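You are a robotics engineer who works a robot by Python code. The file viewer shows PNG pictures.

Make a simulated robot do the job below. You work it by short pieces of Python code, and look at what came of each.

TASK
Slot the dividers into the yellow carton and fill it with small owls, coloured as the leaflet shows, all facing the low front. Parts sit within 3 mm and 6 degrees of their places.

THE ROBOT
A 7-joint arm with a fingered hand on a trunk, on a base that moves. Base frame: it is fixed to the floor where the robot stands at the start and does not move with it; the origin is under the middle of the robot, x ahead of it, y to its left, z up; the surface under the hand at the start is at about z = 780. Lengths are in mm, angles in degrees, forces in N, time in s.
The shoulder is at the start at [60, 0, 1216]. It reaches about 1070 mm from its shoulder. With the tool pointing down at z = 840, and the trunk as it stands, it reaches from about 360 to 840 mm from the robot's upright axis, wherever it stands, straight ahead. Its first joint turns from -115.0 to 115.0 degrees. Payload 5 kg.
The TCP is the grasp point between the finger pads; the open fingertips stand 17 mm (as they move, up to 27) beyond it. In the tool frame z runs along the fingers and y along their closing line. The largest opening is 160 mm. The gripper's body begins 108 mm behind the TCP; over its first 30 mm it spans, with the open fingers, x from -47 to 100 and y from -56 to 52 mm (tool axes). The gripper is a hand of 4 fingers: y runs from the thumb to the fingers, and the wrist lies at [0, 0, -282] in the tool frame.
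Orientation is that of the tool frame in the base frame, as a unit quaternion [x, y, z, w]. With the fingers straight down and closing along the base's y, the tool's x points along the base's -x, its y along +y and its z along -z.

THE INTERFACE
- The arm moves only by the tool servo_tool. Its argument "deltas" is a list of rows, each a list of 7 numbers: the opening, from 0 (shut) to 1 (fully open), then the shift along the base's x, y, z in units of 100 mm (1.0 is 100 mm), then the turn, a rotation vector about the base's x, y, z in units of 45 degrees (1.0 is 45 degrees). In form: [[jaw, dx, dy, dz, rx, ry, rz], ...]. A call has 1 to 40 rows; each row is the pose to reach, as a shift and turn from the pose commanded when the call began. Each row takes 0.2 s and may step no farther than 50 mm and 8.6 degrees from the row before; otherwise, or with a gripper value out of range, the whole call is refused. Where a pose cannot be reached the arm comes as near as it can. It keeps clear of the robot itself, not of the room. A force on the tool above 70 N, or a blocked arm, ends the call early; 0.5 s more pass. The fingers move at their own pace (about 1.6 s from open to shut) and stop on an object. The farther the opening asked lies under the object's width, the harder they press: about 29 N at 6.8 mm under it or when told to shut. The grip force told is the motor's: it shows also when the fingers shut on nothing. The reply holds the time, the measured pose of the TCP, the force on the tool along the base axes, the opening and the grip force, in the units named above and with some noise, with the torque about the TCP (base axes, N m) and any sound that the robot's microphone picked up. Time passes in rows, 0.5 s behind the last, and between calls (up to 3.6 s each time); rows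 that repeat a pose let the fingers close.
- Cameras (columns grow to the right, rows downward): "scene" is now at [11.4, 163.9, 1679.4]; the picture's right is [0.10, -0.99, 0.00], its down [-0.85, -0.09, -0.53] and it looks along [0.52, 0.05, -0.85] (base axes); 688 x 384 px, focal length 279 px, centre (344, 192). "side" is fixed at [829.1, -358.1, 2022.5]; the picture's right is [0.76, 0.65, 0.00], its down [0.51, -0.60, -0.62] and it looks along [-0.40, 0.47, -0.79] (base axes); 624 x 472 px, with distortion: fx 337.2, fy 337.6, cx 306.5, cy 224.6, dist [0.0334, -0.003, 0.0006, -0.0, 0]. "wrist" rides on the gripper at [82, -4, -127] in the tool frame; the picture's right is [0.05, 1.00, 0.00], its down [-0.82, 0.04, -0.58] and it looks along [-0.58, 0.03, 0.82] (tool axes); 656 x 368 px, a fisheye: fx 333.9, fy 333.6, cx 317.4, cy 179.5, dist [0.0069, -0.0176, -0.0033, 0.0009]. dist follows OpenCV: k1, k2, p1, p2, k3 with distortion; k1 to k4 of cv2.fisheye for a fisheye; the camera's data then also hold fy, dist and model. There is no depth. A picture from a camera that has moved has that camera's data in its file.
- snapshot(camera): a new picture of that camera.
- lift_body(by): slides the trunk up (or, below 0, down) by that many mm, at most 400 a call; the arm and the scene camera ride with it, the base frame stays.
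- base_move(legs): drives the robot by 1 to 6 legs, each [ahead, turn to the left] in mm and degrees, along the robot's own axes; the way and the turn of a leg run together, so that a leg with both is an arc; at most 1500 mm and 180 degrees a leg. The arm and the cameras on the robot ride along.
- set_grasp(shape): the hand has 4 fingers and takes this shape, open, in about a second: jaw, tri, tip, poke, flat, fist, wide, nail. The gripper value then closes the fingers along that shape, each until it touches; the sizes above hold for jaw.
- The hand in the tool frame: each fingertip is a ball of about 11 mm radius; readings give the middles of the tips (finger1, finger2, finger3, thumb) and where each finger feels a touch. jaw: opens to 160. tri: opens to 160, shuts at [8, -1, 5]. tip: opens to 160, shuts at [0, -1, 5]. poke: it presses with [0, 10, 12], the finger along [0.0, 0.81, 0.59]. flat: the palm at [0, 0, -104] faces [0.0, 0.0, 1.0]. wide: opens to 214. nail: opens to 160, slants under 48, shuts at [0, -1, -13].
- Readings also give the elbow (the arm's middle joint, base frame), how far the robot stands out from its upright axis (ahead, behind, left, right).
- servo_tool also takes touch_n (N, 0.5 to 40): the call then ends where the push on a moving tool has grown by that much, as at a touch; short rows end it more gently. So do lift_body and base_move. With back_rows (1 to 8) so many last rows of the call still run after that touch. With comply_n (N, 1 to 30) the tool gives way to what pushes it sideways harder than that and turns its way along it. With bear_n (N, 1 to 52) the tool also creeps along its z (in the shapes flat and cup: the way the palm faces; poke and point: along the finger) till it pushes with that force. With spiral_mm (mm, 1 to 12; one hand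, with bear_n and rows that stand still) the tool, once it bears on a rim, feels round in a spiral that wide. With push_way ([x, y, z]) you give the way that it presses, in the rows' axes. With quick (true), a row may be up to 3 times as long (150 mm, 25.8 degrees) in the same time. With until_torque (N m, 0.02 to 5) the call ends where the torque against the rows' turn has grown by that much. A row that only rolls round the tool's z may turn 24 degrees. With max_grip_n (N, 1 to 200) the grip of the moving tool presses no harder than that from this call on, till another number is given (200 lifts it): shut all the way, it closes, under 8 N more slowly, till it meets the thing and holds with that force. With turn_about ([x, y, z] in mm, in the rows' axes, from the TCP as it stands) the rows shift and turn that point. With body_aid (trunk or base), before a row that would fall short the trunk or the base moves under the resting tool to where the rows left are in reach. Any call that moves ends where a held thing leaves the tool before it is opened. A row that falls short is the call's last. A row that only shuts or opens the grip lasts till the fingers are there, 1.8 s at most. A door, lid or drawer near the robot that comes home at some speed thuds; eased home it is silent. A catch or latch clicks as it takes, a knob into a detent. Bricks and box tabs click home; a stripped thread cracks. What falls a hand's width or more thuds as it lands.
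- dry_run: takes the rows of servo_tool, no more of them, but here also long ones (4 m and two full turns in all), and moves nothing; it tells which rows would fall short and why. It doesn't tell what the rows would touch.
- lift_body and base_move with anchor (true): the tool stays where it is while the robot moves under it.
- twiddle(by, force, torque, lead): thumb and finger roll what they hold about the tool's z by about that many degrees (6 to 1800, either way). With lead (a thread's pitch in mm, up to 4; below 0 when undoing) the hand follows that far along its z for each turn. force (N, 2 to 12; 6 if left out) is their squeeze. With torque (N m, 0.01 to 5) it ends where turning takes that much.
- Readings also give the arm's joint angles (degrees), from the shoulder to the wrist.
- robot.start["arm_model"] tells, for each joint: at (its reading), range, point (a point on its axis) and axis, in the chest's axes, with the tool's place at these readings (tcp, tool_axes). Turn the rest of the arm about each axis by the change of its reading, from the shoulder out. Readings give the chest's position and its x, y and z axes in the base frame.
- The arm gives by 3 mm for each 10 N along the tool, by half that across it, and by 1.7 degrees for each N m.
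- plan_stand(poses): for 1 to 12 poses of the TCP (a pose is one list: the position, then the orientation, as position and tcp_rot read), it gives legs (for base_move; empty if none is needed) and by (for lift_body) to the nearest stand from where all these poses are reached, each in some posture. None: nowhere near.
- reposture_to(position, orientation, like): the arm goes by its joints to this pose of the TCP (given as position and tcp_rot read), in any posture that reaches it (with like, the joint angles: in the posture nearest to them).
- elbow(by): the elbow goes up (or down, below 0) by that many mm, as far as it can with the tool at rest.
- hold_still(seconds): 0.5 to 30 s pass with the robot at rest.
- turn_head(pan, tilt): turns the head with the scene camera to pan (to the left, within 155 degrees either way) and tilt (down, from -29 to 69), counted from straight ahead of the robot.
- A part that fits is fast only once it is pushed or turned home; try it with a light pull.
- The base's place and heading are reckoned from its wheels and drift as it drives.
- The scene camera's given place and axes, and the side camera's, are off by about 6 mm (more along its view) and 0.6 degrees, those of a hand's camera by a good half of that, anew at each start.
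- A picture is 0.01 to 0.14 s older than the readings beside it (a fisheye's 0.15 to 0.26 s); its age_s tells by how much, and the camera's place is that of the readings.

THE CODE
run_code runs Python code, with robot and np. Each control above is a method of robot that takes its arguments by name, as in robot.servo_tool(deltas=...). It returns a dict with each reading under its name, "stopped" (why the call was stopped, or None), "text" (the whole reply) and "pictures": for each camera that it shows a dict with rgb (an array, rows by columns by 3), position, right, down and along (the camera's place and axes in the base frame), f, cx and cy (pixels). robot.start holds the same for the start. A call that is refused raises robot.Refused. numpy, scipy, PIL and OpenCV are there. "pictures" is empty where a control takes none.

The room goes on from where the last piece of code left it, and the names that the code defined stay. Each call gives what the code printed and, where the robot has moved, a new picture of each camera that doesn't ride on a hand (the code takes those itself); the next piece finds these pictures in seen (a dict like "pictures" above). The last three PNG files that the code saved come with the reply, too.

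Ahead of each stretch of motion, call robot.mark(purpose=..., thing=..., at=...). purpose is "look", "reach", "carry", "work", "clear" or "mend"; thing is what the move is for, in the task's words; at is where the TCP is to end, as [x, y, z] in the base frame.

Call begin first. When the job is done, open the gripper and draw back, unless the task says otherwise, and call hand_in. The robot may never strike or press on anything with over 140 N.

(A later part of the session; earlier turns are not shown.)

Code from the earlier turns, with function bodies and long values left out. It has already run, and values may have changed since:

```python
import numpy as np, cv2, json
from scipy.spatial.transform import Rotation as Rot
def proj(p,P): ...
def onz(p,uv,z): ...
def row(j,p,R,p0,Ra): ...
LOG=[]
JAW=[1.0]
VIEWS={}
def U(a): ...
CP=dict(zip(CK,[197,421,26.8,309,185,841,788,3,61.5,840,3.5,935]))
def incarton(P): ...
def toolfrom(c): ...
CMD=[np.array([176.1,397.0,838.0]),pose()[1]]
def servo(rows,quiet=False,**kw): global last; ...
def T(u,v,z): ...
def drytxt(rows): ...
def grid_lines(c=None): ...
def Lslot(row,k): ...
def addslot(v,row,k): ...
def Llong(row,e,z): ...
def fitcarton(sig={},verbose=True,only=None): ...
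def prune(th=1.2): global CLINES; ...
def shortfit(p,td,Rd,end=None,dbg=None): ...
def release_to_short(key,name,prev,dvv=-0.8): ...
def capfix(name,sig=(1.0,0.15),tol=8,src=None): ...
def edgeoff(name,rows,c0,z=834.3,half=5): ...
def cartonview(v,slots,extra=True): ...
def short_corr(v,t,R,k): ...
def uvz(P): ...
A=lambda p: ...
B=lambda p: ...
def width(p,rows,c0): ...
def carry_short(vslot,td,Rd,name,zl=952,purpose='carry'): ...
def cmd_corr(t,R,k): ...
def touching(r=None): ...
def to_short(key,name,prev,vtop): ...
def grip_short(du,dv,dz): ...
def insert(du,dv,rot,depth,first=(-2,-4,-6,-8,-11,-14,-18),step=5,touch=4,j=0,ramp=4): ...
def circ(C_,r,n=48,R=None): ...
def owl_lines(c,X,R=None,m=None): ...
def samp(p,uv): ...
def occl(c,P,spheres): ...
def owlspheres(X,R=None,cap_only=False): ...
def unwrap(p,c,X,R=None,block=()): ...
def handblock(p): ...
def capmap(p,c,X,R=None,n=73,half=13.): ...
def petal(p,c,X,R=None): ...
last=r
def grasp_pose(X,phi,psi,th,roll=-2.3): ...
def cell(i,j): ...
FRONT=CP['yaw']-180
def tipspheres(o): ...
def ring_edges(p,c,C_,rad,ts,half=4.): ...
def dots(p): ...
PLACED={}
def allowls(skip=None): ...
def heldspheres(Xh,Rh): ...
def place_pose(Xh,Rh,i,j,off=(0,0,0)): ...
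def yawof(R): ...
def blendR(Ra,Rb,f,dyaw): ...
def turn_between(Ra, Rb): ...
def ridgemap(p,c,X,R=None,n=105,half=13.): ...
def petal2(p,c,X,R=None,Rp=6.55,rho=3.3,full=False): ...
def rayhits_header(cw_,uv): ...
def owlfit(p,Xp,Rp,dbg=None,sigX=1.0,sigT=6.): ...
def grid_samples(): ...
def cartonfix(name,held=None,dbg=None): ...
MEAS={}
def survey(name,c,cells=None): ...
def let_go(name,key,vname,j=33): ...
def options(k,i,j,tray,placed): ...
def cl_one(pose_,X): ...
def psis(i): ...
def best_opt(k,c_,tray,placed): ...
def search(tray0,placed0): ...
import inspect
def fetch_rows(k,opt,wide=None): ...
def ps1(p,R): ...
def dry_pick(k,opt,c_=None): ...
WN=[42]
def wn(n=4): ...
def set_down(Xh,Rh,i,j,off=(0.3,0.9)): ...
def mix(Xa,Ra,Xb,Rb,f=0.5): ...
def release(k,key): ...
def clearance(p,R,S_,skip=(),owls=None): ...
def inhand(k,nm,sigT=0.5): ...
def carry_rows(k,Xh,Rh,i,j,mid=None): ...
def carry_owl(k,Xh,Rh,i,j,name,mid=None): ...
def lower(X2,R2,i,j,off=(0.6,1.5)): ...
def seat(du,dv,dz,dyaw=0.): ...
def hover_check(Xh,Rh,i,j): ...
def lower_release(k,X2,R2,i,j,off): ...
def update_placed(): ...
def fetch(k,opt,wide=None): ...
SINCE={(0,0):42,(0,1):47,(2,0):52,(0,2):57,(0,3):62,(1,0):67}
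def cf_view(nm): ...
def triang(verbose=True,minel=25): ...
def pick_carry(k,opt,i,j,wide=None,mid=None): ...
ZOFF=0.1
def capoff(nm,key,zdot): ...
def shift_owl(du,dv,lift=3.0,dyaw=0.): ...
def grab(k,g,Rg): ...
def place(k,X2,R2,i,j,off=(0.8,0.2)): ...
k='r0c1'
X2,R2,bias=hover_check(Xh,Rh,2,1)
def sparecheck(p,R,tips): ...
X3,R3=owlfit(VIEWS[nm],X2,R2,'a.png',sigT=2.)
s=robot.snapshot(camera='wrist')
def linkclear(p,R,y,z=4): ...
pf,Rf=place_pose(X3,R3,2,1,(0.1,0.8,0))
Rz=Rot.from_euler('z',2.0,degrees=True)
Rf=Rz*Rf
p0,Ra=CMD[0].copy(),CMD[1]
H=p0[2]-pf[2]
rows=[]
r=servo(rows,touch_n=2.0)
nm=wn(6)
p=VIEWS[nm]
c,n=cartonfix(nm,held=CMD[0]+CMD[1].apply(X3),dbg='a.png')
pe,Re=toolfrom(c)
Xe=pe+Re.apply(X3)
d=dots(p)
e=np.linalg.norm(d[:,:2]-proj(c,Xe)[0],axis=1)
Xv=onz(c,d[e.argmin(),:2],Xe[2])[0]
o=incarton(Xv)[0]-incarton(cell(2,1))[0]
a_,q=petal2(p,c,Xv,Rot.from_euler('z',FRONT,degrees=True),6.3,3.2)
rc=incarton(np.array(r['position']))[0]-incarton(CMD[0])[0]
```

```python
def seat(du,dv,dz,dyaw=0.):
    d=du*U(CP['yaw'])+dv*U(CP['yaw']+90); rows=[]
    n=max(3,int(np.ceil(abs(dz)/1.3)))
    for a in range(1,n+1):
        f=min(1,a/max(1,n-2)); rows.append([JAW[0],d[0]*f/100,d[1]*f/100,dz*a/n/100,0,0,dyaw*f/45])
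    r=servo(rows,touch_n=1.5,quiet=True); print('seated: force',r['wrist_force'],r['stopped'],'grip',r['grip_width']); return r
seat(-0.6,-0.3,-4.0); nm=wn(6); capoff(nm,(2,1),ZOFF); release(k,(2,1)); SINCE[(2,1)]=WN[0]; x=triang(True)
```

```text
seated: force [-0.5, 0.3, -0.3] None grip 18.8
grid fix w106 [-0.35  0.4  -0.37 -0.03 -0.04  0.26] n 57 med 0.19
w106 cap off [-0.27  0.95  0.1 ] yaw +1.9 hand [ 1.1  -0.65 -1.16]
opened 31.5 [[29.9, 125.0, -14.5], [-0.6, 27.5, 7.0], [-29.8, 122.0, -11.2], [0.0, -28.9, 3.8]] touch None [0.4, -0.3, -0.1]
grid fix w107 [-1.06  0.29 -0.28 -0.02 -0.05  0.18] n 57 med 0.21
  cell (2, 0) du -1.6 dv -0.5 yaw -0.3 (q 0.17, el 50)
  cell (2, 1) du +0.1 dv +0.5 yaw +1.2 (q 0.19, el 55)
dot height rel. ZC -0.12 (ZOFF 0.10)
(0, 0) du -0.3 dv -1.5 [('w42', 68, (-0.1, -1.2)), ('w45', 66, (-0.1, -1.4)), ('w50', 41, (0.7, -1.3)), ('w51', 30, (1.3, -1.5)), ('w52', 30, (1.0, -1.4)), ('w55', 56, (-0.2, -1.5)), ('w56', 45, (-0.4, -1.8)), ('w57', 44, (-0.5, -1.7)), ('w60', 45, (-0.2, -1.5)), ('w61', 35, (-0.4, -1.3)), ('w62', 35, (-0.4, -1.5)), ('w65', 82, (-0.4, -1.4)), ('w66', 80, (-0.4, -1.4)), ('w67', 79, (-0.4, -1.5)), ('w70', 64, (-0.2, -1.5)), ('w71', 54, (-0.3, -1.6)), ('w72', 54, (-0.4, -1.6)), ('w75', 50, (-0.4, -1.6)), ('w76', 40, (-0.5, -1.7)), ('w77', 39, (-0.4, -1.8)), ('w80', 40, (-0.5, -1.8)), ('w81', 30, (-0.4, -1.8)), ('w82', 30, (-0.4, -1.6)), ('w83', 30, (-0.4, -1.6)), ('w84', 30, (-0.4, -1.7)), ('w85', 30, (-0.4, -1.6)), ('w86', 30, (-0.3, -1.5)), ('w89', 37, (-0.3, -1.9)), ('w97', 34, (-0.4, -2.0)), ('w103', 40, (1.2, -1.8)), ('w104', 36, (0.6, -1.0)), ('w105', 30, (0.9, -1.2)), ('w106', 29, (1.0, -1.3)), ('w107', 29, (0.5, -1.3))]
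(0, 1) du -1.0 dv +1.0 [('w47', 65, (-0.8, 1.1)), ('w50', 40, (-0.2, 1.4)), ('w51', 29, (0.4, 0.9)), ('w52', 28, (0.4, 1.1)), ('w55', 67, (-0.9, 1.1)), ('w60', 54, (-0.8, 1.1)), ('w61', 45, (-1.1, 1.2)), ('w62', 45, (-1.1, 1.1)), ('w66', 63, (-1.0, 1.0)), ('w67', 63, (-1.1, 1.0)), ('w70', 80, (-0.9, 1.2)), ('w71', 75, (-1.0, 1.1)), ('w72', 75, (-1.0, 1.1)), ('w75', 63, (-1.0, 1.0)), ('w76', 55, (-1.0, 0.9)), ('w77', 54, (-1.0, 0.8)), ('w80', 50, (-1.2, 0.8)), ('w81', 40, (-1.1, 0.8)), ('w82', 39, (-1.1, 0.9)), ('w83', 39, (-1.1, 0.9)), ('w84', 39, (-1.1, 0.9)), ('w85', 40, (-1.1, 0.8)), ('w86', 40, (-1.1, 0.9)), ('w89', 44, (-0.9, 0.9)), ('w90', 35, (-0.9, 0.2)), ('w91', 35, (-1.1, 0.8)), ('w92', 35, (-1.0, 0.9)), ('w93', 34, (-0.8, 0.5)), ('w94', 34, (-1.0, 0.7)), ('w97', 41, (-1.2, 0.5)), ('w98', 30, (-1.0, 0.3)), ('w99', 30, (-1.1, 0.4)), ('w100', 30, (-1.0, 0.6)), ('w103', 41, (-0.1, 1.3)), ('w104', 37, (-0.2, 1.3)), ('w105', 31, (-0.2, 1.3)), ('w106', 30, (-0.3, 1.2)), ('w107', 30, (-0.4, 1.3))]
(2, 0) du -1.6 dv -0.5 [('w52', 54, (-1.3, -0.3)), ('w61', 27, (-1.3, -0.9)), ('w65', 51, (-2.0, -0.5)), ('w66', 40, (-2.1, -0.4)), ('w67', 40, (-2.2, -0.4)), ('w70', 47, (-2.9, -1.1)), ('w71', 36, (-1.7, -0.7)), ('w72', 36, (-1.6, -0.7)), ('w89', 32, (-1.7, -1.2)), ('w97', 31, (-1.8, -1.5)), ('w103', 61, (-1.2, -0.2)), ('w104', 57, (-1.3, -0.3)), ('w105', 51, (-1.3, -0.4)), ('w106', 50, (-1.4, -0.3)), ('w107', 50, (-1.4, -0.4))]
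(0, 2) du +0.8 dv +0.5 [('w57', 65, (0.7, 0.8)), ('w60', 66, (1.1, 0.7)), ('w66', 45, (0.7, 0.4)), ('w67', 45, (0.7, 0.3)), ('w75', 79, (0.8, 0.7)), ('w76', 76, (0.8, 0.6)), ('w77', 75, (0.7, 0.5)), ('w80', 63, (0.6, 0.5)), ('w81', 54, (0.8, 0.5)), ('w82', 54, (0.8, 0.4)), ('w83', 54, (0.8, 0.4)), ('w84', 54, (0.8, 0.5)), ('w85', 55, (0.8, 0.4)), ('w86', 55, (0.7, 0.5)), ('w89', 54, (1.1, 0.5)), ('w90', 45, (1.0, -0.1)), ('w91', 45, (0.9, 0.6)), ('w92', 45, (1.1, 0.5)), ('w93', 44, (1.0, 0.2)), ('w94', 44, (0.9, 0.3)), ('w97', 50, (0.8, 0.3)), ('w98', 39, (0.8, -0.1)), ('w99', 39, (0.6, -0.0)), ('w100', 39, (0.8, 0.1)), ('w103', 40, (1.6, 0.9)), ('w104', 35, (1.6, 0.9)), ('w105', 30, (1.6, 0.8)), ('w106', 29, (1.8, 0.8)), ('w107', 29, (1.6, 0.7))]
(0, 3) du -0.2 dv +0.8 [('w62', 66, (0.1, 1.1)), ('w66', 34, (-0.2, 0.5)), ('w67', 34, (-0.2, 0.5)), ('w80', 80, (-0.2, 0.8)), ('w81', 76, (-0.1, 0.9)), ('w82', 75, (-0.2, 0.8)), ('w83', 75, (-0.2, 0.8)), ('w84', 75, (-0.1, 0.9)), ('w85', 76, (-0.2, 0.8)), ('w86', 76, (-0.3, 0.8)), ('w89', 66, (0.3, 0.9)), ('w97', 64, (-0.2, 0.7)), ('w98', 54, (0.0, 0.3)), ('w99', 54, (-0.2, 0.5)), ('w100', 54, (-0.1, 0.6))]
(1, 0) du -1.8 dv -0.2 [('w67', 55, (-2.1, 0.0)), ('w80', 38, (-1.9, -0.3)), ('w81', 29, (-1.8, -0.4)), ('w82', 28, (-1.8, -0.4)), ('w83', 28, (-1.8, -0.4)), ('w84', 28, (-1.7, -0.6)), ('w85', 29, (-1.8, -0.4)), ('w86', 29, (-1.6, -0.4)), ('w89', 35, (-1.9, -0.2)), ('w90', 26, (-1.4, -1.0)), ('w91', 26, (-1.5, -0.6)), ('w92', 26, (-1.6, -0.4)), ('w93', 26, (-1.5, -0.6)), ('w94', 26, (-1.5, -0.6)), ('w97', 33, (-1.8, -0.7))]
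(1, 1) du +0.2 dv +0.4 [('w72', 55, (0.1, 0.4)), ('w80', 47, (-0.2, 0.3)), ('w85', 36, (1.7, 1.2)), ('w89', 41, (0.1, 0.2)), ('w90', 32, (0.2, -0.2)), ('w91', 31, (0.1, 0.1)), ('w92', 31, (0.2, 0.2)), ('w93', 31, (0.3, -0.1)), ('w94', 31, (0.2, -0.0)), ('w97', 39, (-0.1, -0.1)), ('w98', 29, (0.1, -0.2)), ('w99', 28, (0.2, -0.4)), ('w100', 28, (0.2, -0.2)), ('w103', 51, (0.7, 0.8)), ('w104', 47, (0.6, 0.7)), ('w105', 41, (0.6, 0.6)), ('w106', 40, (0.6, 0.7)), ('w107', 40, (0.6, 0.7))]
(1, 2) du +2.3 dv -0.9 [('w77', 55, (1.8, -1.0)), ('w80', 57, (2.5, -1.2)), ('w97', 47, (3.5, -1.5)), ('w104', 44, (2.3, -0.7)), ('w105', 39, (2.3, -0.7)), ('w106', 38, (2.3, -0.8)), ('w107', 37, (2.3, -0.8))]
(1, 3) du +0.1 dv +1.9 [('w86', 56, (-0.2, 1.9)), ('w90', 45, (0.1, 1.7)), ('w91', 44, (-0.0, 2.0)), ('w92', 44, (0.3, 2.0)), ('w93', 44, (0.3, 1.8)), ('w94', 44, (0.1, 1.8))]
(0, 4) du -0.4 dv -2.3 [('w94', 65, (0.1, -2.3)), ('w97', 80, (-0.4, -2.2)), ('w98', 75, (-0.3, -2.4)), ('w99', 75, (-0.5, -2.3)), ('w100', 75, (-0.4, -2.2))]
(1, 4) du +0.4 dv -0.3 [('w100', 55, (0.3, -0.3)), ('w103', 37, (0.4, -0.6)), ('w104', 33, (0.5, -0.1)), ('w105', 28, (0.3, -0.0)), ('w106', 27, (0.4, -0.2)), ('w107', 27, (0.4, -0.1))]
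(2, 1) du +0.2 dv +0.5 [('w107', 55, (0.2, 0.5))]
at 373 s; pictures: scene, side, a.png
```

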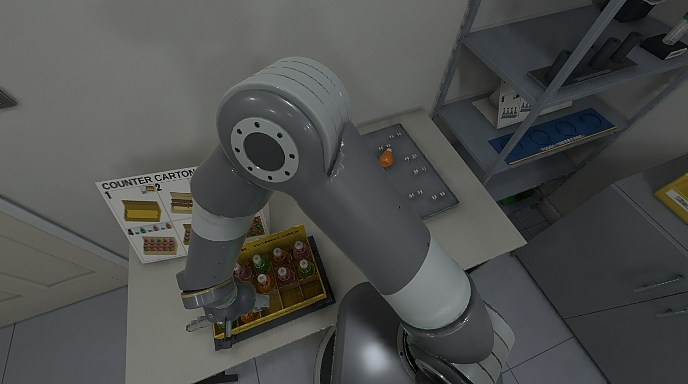

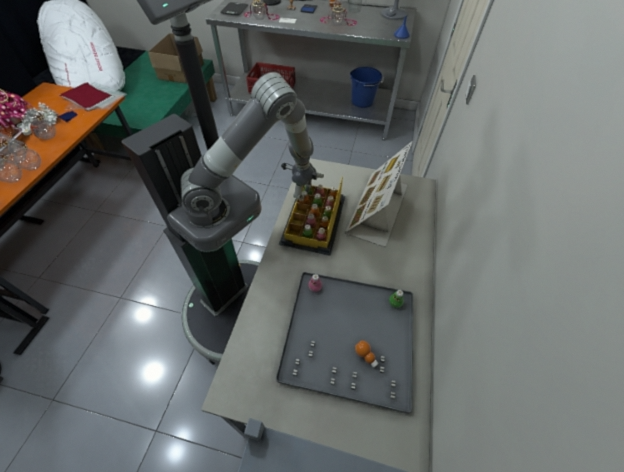

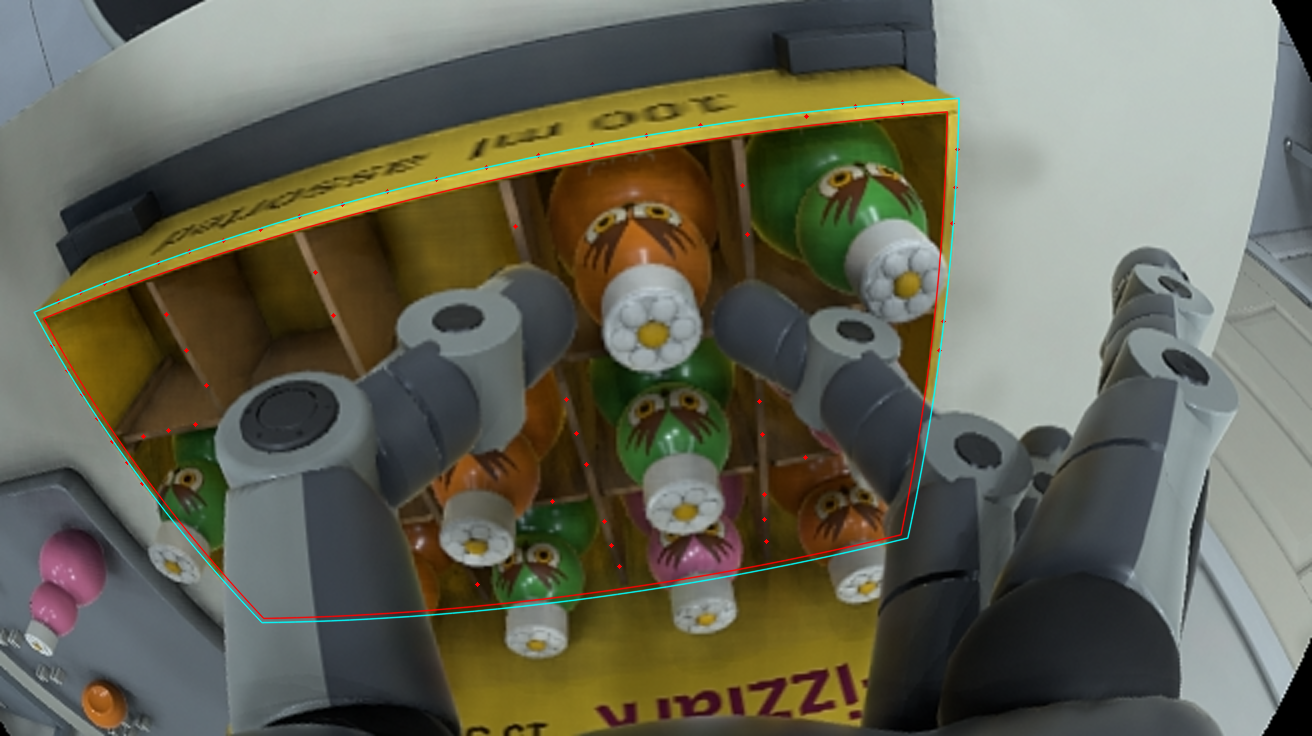

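```python
for n,key in enumerate(SINCE): MEAS[key].append(('tri',x[1+2*n],x[2+2*n],MEAS[key][-1][3],0,0))
k='r0c0'; Xh,Rh,X2,R2=pick_carry(k,(25,0),2,2)
```

```text
22 turn -125 {'header': (17.6, 10.0), 'walls': (27.3, 0.0), 'leaflet': (32.1, 10.0), 'owl': (8.7, 0.0), 'room': (332.7, 22.0)} own (2.8, 0.7) every row is in reach
w108 caps ['r0c0'] seen-read [ 0.96 -0.68 -0.01] read-cmd [1.54 0.93 1.27] grip 31.6 [-0.2, -0.3, 0.1]
petals (0.8938976870579438, 0.08310033143832968)
down [ 1.08  1.   -1.25] [-0.6, 0.5, 0.0]
grip 18.0 12.0 touch [None, [1.4, 11.1, 5.8], None, [-0.8, -11.4, 3.8]] [-0.6, 0.2, -0.8]
w109 caps [] seen-cmd [ 1.6   1.07 -1.05] [-0.11  0.07  0.11]
owl in hand: dot [-1.09 -0.21 -3.26] moved [0.24 0.38 0.16] tilt [0.24 0.48] yaw +2.2 (q 0.15) edges 37 med 0.29
16 turn -70 {'header': (91.0, 8.3), 'walls': (83.2, 16.0), 'leaflet': (105.0, 10.3), 'owl': (49.8, 16.0), 'room': (333.5, 0.0)} {'header': (67.0, 8.7), 'walls': (18.2, 16.0), 'leaflet': (148.3, 9.7), 'owl': (21.8, 16.0), 'room': (421.6, 0.0)} every row is in reach
stopped: None | ypr [179.52, -0.79, 2.41] | {'clock': 385.3, 'position': [143.2, 392.6, 941.0], 'wrist_force': [0.0, -0.1, 0.9], 'torque': [0.05, -0.01, 0.0], 'grip_width': 18.0, 'finger_force': 12.3, 'fingertips': [[30.1, 94.5, 5.3], [-0.3, 17.5, 5.7], [-29.3, 97.2, 4.3], [0.9, -21.9, 3.2]]}
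    ['touch: [-, [0.5, 11.2, 5.7], -, [-0.5, -11.7, 3.9]]']
   read-cmd [-0.43 -0.73  0.49] [-0.15  0.12 -0.04]
owl in hand: dot [-0.94  0.05 -3.17] moved [0.14 0.25 0.09] tilt [-0.51  0.4 ] yaw +0.3 (q 0.17) edges 37 med 0.22
grid fix w110 [ 0.53  0.2   0.78 -0.01  0.12  0.07] n 51 med 0.06
w110 seen-read (u,v,z) [-1.   -0.72 -0.77] read-cmd [-0.71 -0.46  0.49]
  cell (0, 0) du -0.5 dv -1.7 yaw +0.7 (q 0.18, el 49)
  cell (1, 0) du -1.8 dv -0.2 yaw +0.9 (q 0.14, el 49)
  cell (1, 1) du +0.1 dv +0.4 yaw +0.1 (q 0.16, el 63)
  cell (1, 2) du +1.9 dv -0.8 yaw +0.7 (q 0.19, el 79)
at 385 s; pictures: scene, side, b.png, a.png
```

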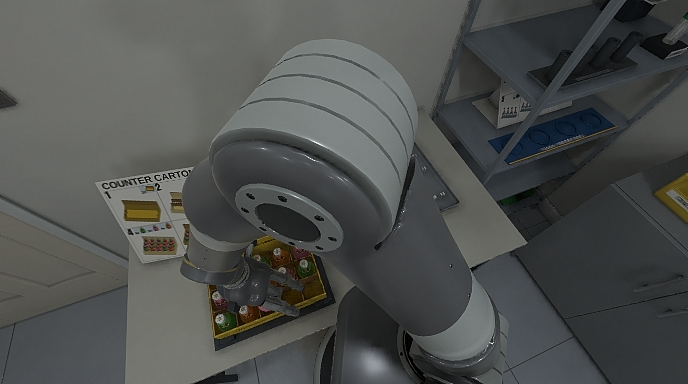

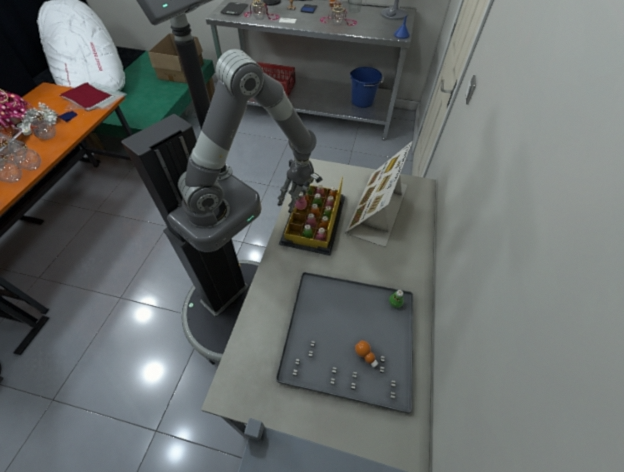

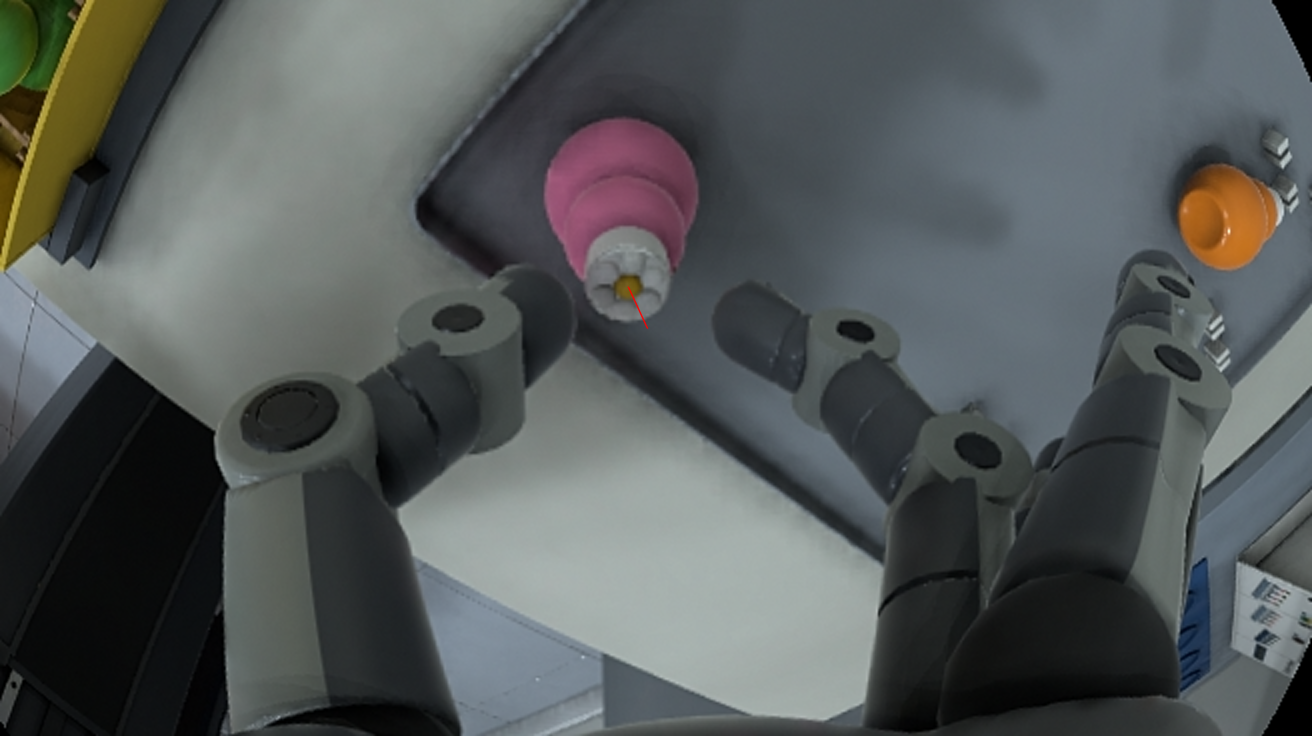

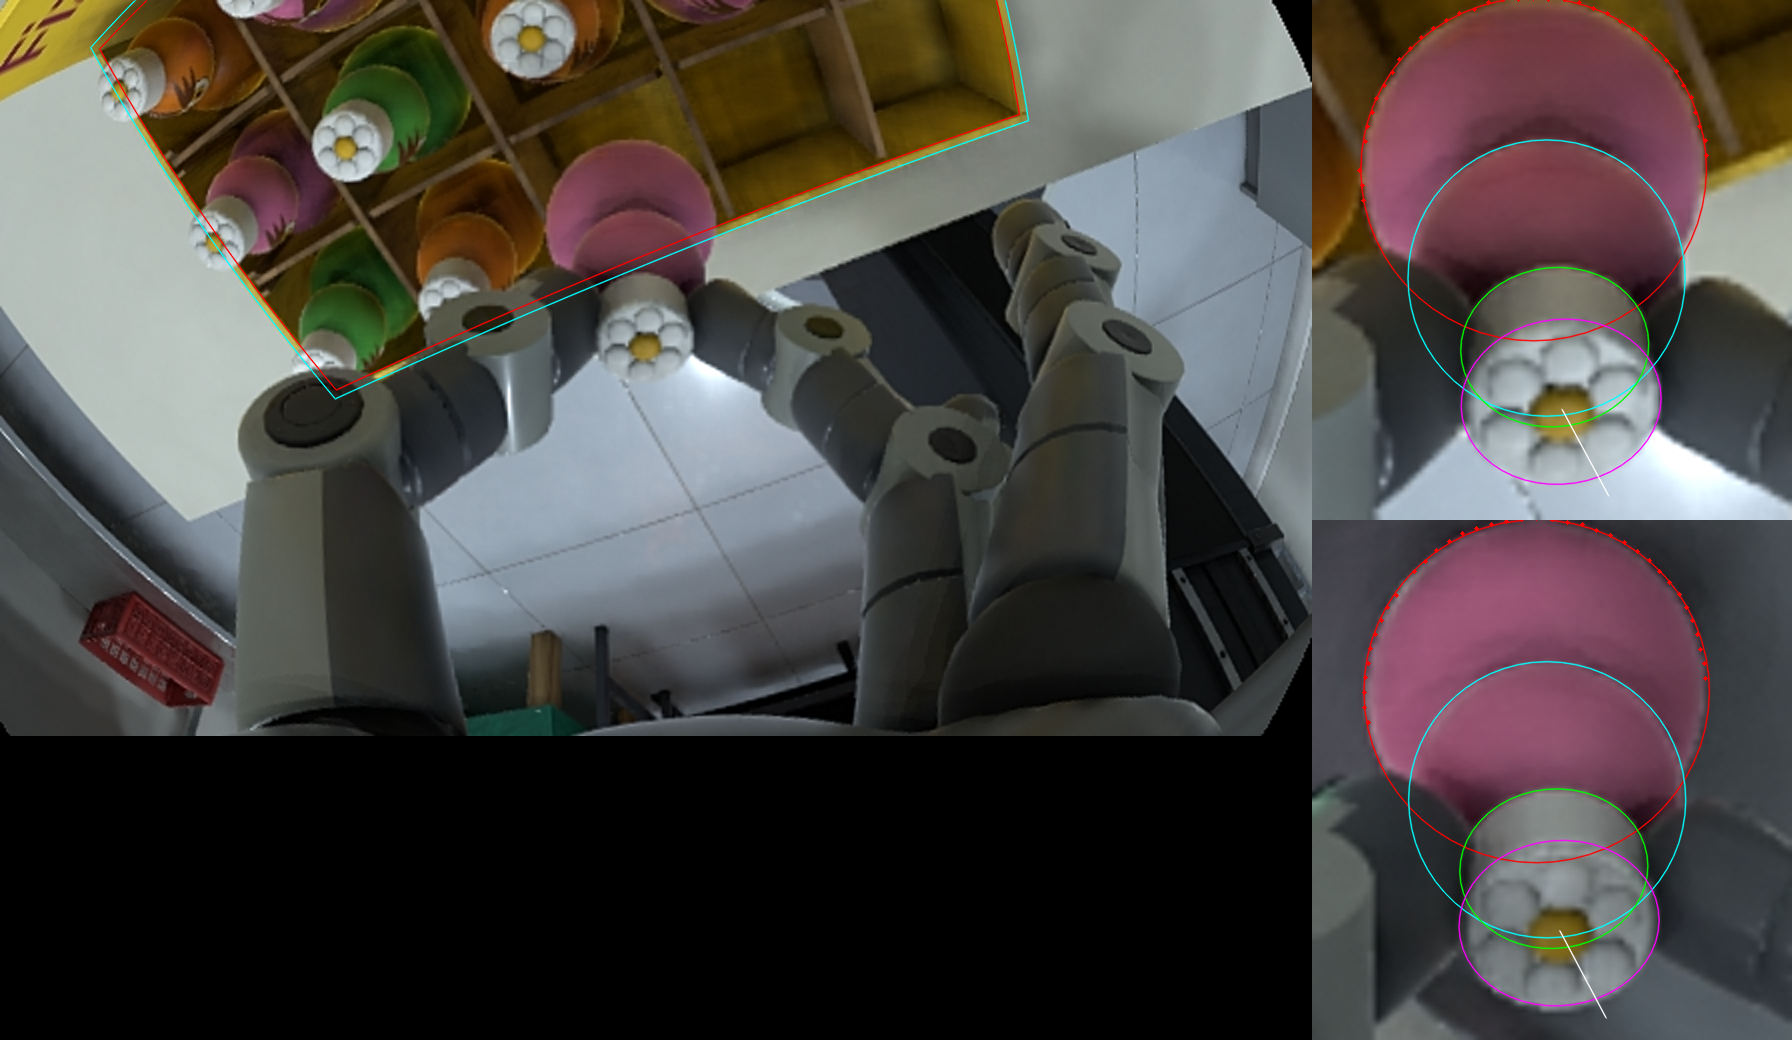

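```python
exec(inspect.getsource(place).replace("    r=servo(rows,touch_n=2.0","    assert drytxt(rows).startswith('every')\n    r=servo(rows,touch_n=2.0"))
place(k,X2,R2,2,2,(0.9,0.3))
```

```text
correction [  0.87   0.56 -59.92] [-0.63  0.13 -0.26]
{'header': (84.2, 14.0), 'walls': (30.3, 14.0), 'leaflet': (109.2, 5.0), 'owl': (16.5, 14.0), 'room': (482.6, 14.0)}
grid fix w111 [-0.69  0.15  0.32  0.06  0.03  0.07] n 51 med 0.21
before seating: off [ 1.09 -0.82  3.47] read-cmd [-0.59 -1.52  1.21] yaw +0.9 cap moved in hand px 0.9 force [-0.1, 0.2, -0.2] 4.7
seated: force [0.3, -0.6, 0.0] None grip 17.6
grid fix w112 [ 0.3   0.8  -0.04  0.03  0.08  0.04] n 49 med 0.14
w112 cap off [-0.26 -0.83  0.1 ] yaw +0.9 hand [ 0.65 -1.07 -2.55]
opened 33.1 [[29.7, 124.2, -13.7], [-0.5, 26.8, 6.2], [-30.4, 124.1, -13.9], [-0.4, -29.1, 4.6]] touch None [0.5, 0.1, -0.4]
grid fix w113 [0.06 0.27 0.93 0.07 0.05 0.05] n 48 med 0.19
  cell (1, 1) du +0.2 dv +0.2 yaw +0.2 (q 0.16, el 53)
  cell (1, 2) du +2.0 dv -0.9 yaw +0.8 (q 0.19, el 74)
  cell (2, 2) du +1.0 dv -0.1 yaw +0.5 (q 0.14, el 54)
at 391 s; pictures: scene, side, b.png, a.png
```

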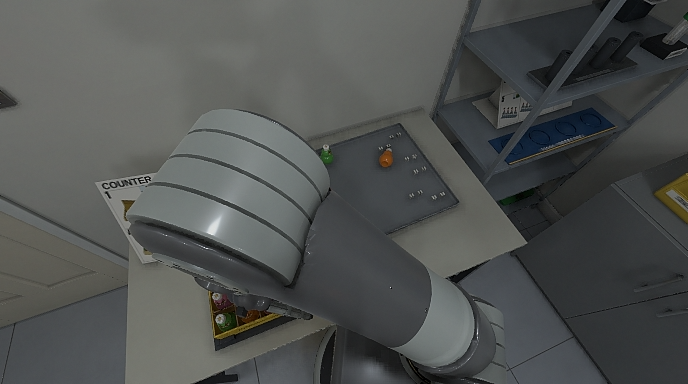

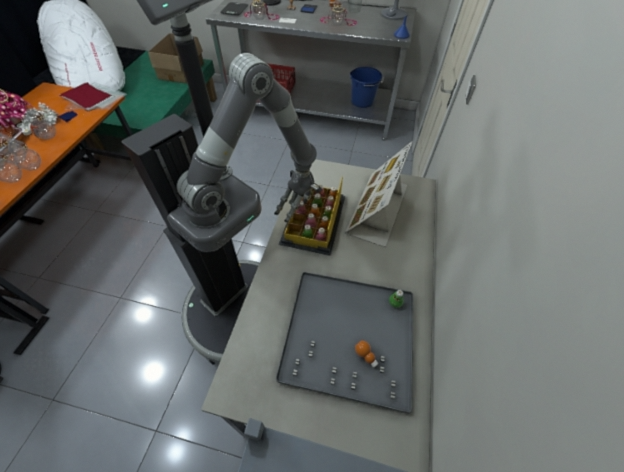

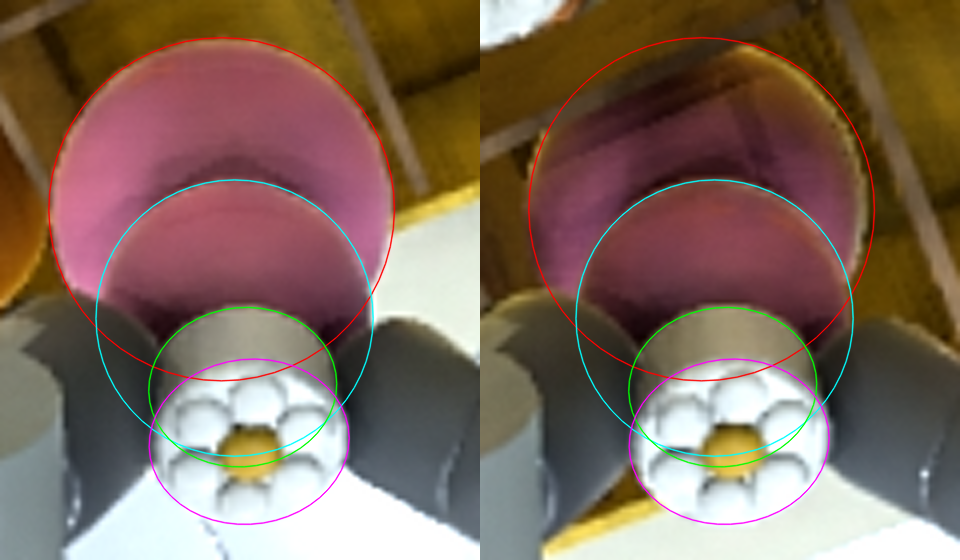

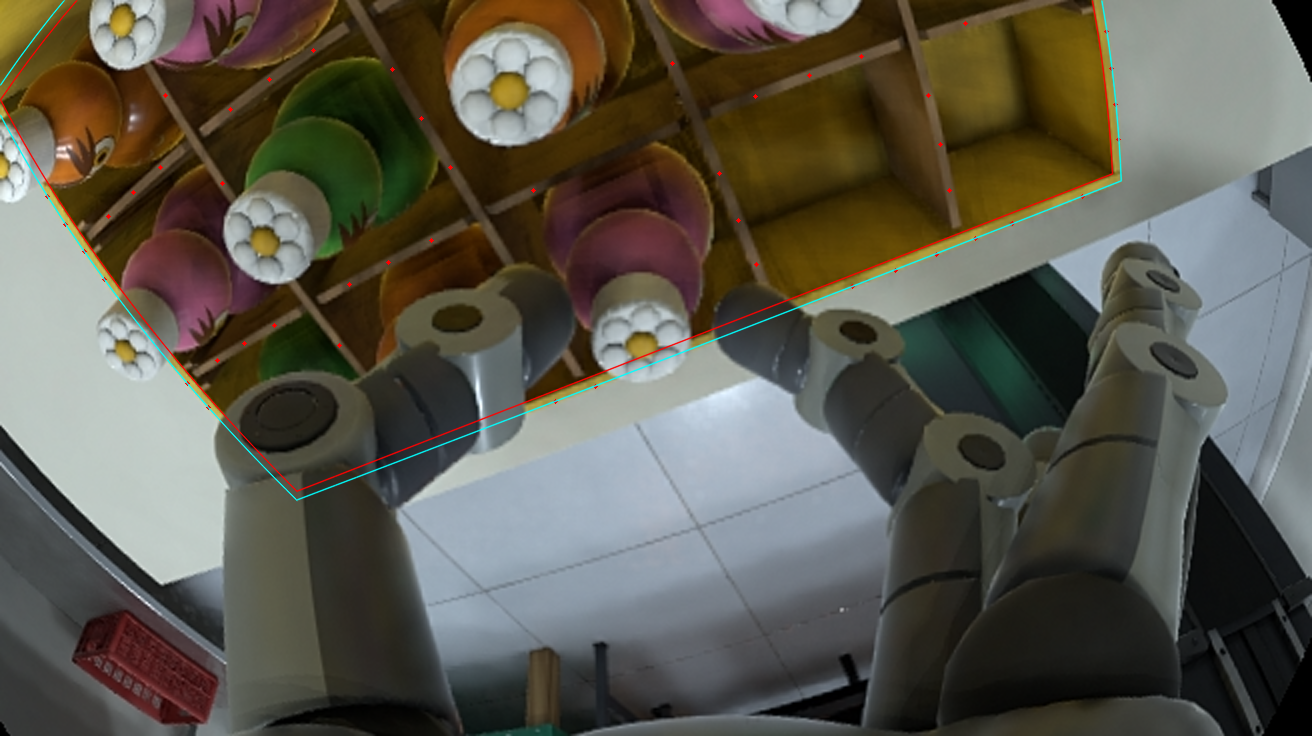

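```python
k='r0c4'; Xh,Rh,X2,R2=pick_carry(k,(25,0),2,3)
```

```text
21 turn 61 {'header': (49.4, 10.3), 'walls': (25.7, 0.0), 'leaflet': (96.5, 6.0), 'owl': (11.6, 0.0), 'room': (26.8, 20.0)} own (4.2, 1.0) every row is in reach
w114 caps ['r0c4'] seen-read [ 0.02 -0.76 -0.04] read-cmd [ 1.8  -0.76 -2.23] grip 33.2 [-0.1, 0.5, 0.0]
petals (0.3783697518789033, 0.09016667526284727)
down [-0.06 -0.74 -0.8 ] [-0.9, 0.2, 0.1]
grip 20.7 11.5 touch [None, [0.3, 12.1, 5.3], None, [-0.7, -9.5, 4.3]] [0.1, -0.6, 0.2]
w115 caps ['r0c4'] seen-cmd [-0.79  1.17 -1.47] [0.03 0.02 0.14]
owl in hand: dot [-0.91  1.56 -2.79] moved [ 0.04 -0.01 -0.08] tilt [-1.19  0.66] yaw +1.0 (q 0.14) edges 32 med 0.39
20 turn -60 {'header': (64.3, 12.3), 'walls': (84.2, 20.0), 'leaflet': (88.2, 11.3), 'owl': (48.4, 20.0), 'room': (27.0, 0.0)} {'header': (51.3, 12.3), 'walls': (18.2, 20.0), 'leaflet': (133.1, 11.7), 'owl': (21.3, 20.0), 'room': (102.4, 0.0)} every row is in reach
stopped: None | ypr [-178.97, -0.15, 3.55] | {'clock': 403.4, 'position': [171.7, 340.1, 942.2], 'wrist_force': [0.2, -0.5, -0.3], 'torque': [-0.01, 0.0, 0.0], 'grip_width': 19.9, 'finger_force': 11.7, 'fingertips': [[31.0, 95.2, 4.3], [-0.2, 20.3, 5.1], [-30.3, 99.7, 3.1], [-0.6, -20.4, 4.3]]}
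    ['touch: [-, [0.0, 12.3, 5.9], -, [-1.3, -9.7, 4.6]]']
   read-cmd [0.43 0.44 1.32] [0.07 0.07 0.21]
owl in hand: dot [-0.85  1.5  -2.39] moved [ 0.07 -0.06  0.4 ] tilt [0.52 0.11] yaw +0.4 (q 0.18) edges 38 med 0.28
grid fix w116 [ 0.06 -0.25  1.15  0.02  0.07  0.11] n 53 med 0.14
w116 seen-read (u,v,z) [-0.45 -0.44 -1.58] read-cmd [0.59 0.2  1.32]
  cell (0, 1) du -1.1 dv +0.9 yaw -1.1 (q 0.18, el 50)
  cell (1, 1) du +0.1 dv +0.2 yaw +1.0 (q 0.15, el 51)
  cell (1, 2) du +1.8 dv -1.0 yaw +0.3 (q 0.16, el 65)
  cell (1, 3) du -0.1 dv +2.2 yaw +0.1 (q 0.17, el 80)
at 403 s; pictures: scene, side, b.png, a.png
```

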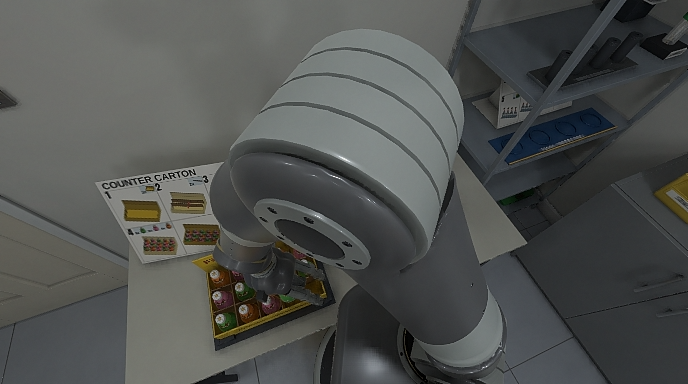

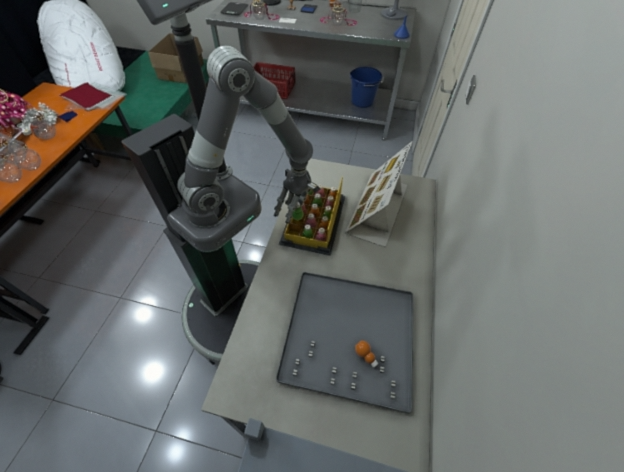

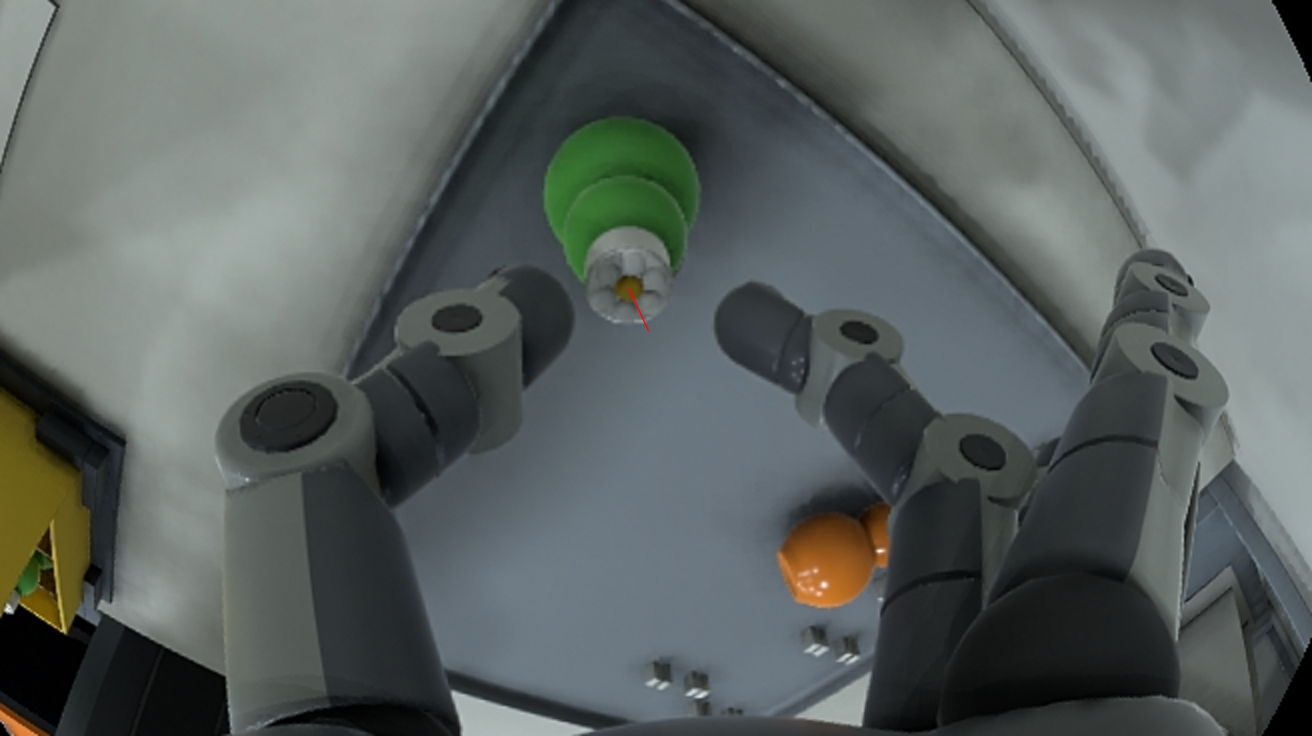

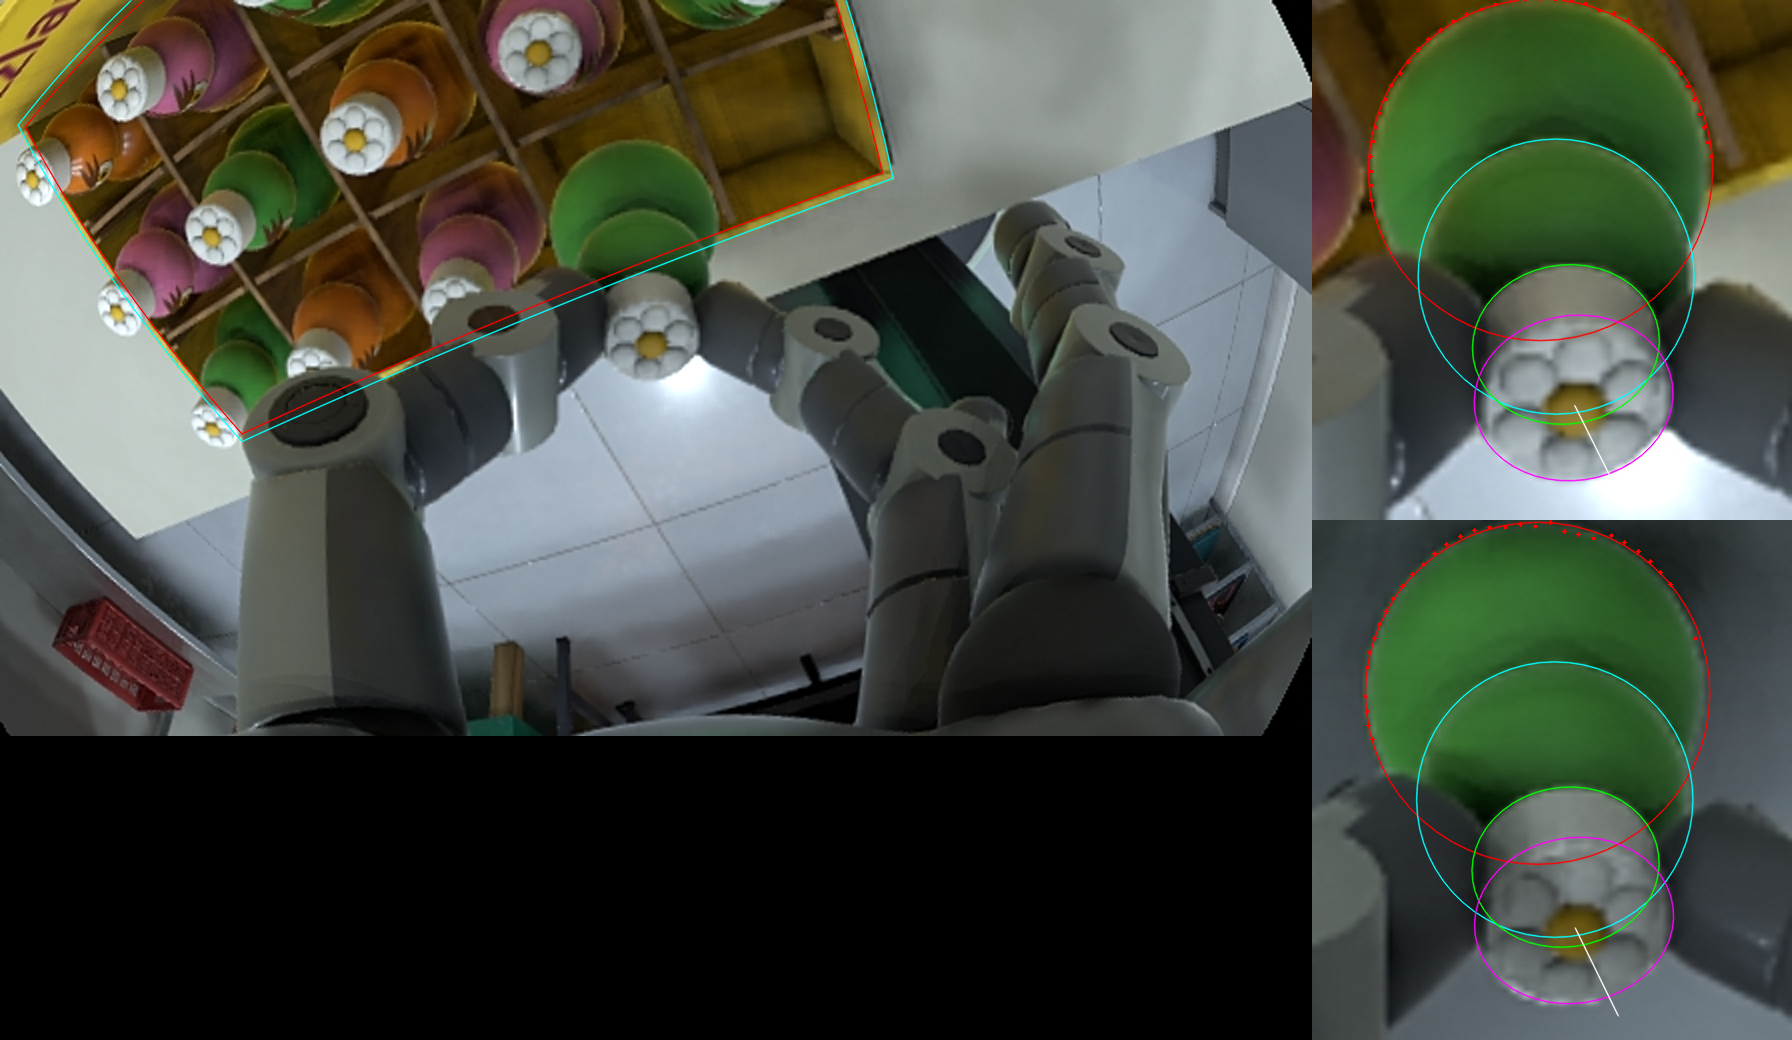

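```python
place(k,X2,R2,2,3,(0.0,0.0))
```

```text
correction [ -0.07   0.01 -59.59] [ 0.42  0.33 -0.37]
{'header': (85.2, 13.0), 'walls': (31.0, 13.0), 'leaflet': (109.4, 5.3), 'owl': (14.4, 14.0), 'room': (485.2, 0.7)}
grid fix w117 [ 0.53  0.72 -1.41  0.01  0.02  0.19] n 48 med 0.18
before seating: off [1.3  0.4  2.88] read-cmd [ 0.62  1.22 -1.69] yaw +0.6 cap moved in hand px 0.9 force [0.0, 0.2, 0.4] 4.9
stopped: stopped in row 4: the force on the tool changed by as much as was asked; the commanded pose now lies on the row's line, as far along as the tool got | ypr [-179.2, -0.14, 2.98] | {'clock': 407.8, 'position': [171.5, 339.2, 880.9], 'wrist_force': [-0.6, 0.0, 1.0], 'torque': [-0.01, -0.01, 0.01], 'grip_width': 19.4, 'finger_force': 5.4, 'fingertips': [[29.6, 98.4, 2.5], [0.1, 21.0, 4.9], [-30.5, 99.1, 1.6], [0.2, -20.8, 3.7]]}
    ['touch: [-, [0.2, 12.1, 4.9], -, [-1.5, -11.0, 5.1]]']
   read-cmd [1.08 0.09 0.01] [ 0.23 -0.26  0.35]
seated: force [-0.6, 0.0, 1.0] stopped in row 4: the force on the tool changed by as much as was asked; the commanded pose now lies on the row's line, as far along as the tool got grip 19.4
grid fix w118 [-0.47  0.56  0.65  0.01  0.01  0.14] n 48 med 0.20
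w118 cap off [-0.01 -0.01  0.1 ] yaw +0.0 hand [ 0.47  0.81 -3.14]
opened 32.7 [[30.5, 123.5, -13.0], [0.1, 27.4, 5.9], [-30.6, 121.9, -11.8], [-0.9, -28.8, 3.9]] touch None [-0.6, -1.0, 0.8]
grid fix w119 [-0.33  0.62  0.65  0.01 -0.    0.13] n 47 med 0.16
  cell (1, 2) du +1.9 dv -1.1 yaw +0.7 (q 0.17, el 54)
  cell (1, 3) du -0.0 dv +2.1 yaw +0.2 (q 0.19, el 76)
  cell (2, 3) du +0.0 dv +0.1 yaw -0.0 (q 0.16, el 55)
at 410 s; pictures: scene, side, b.png, a.png
```

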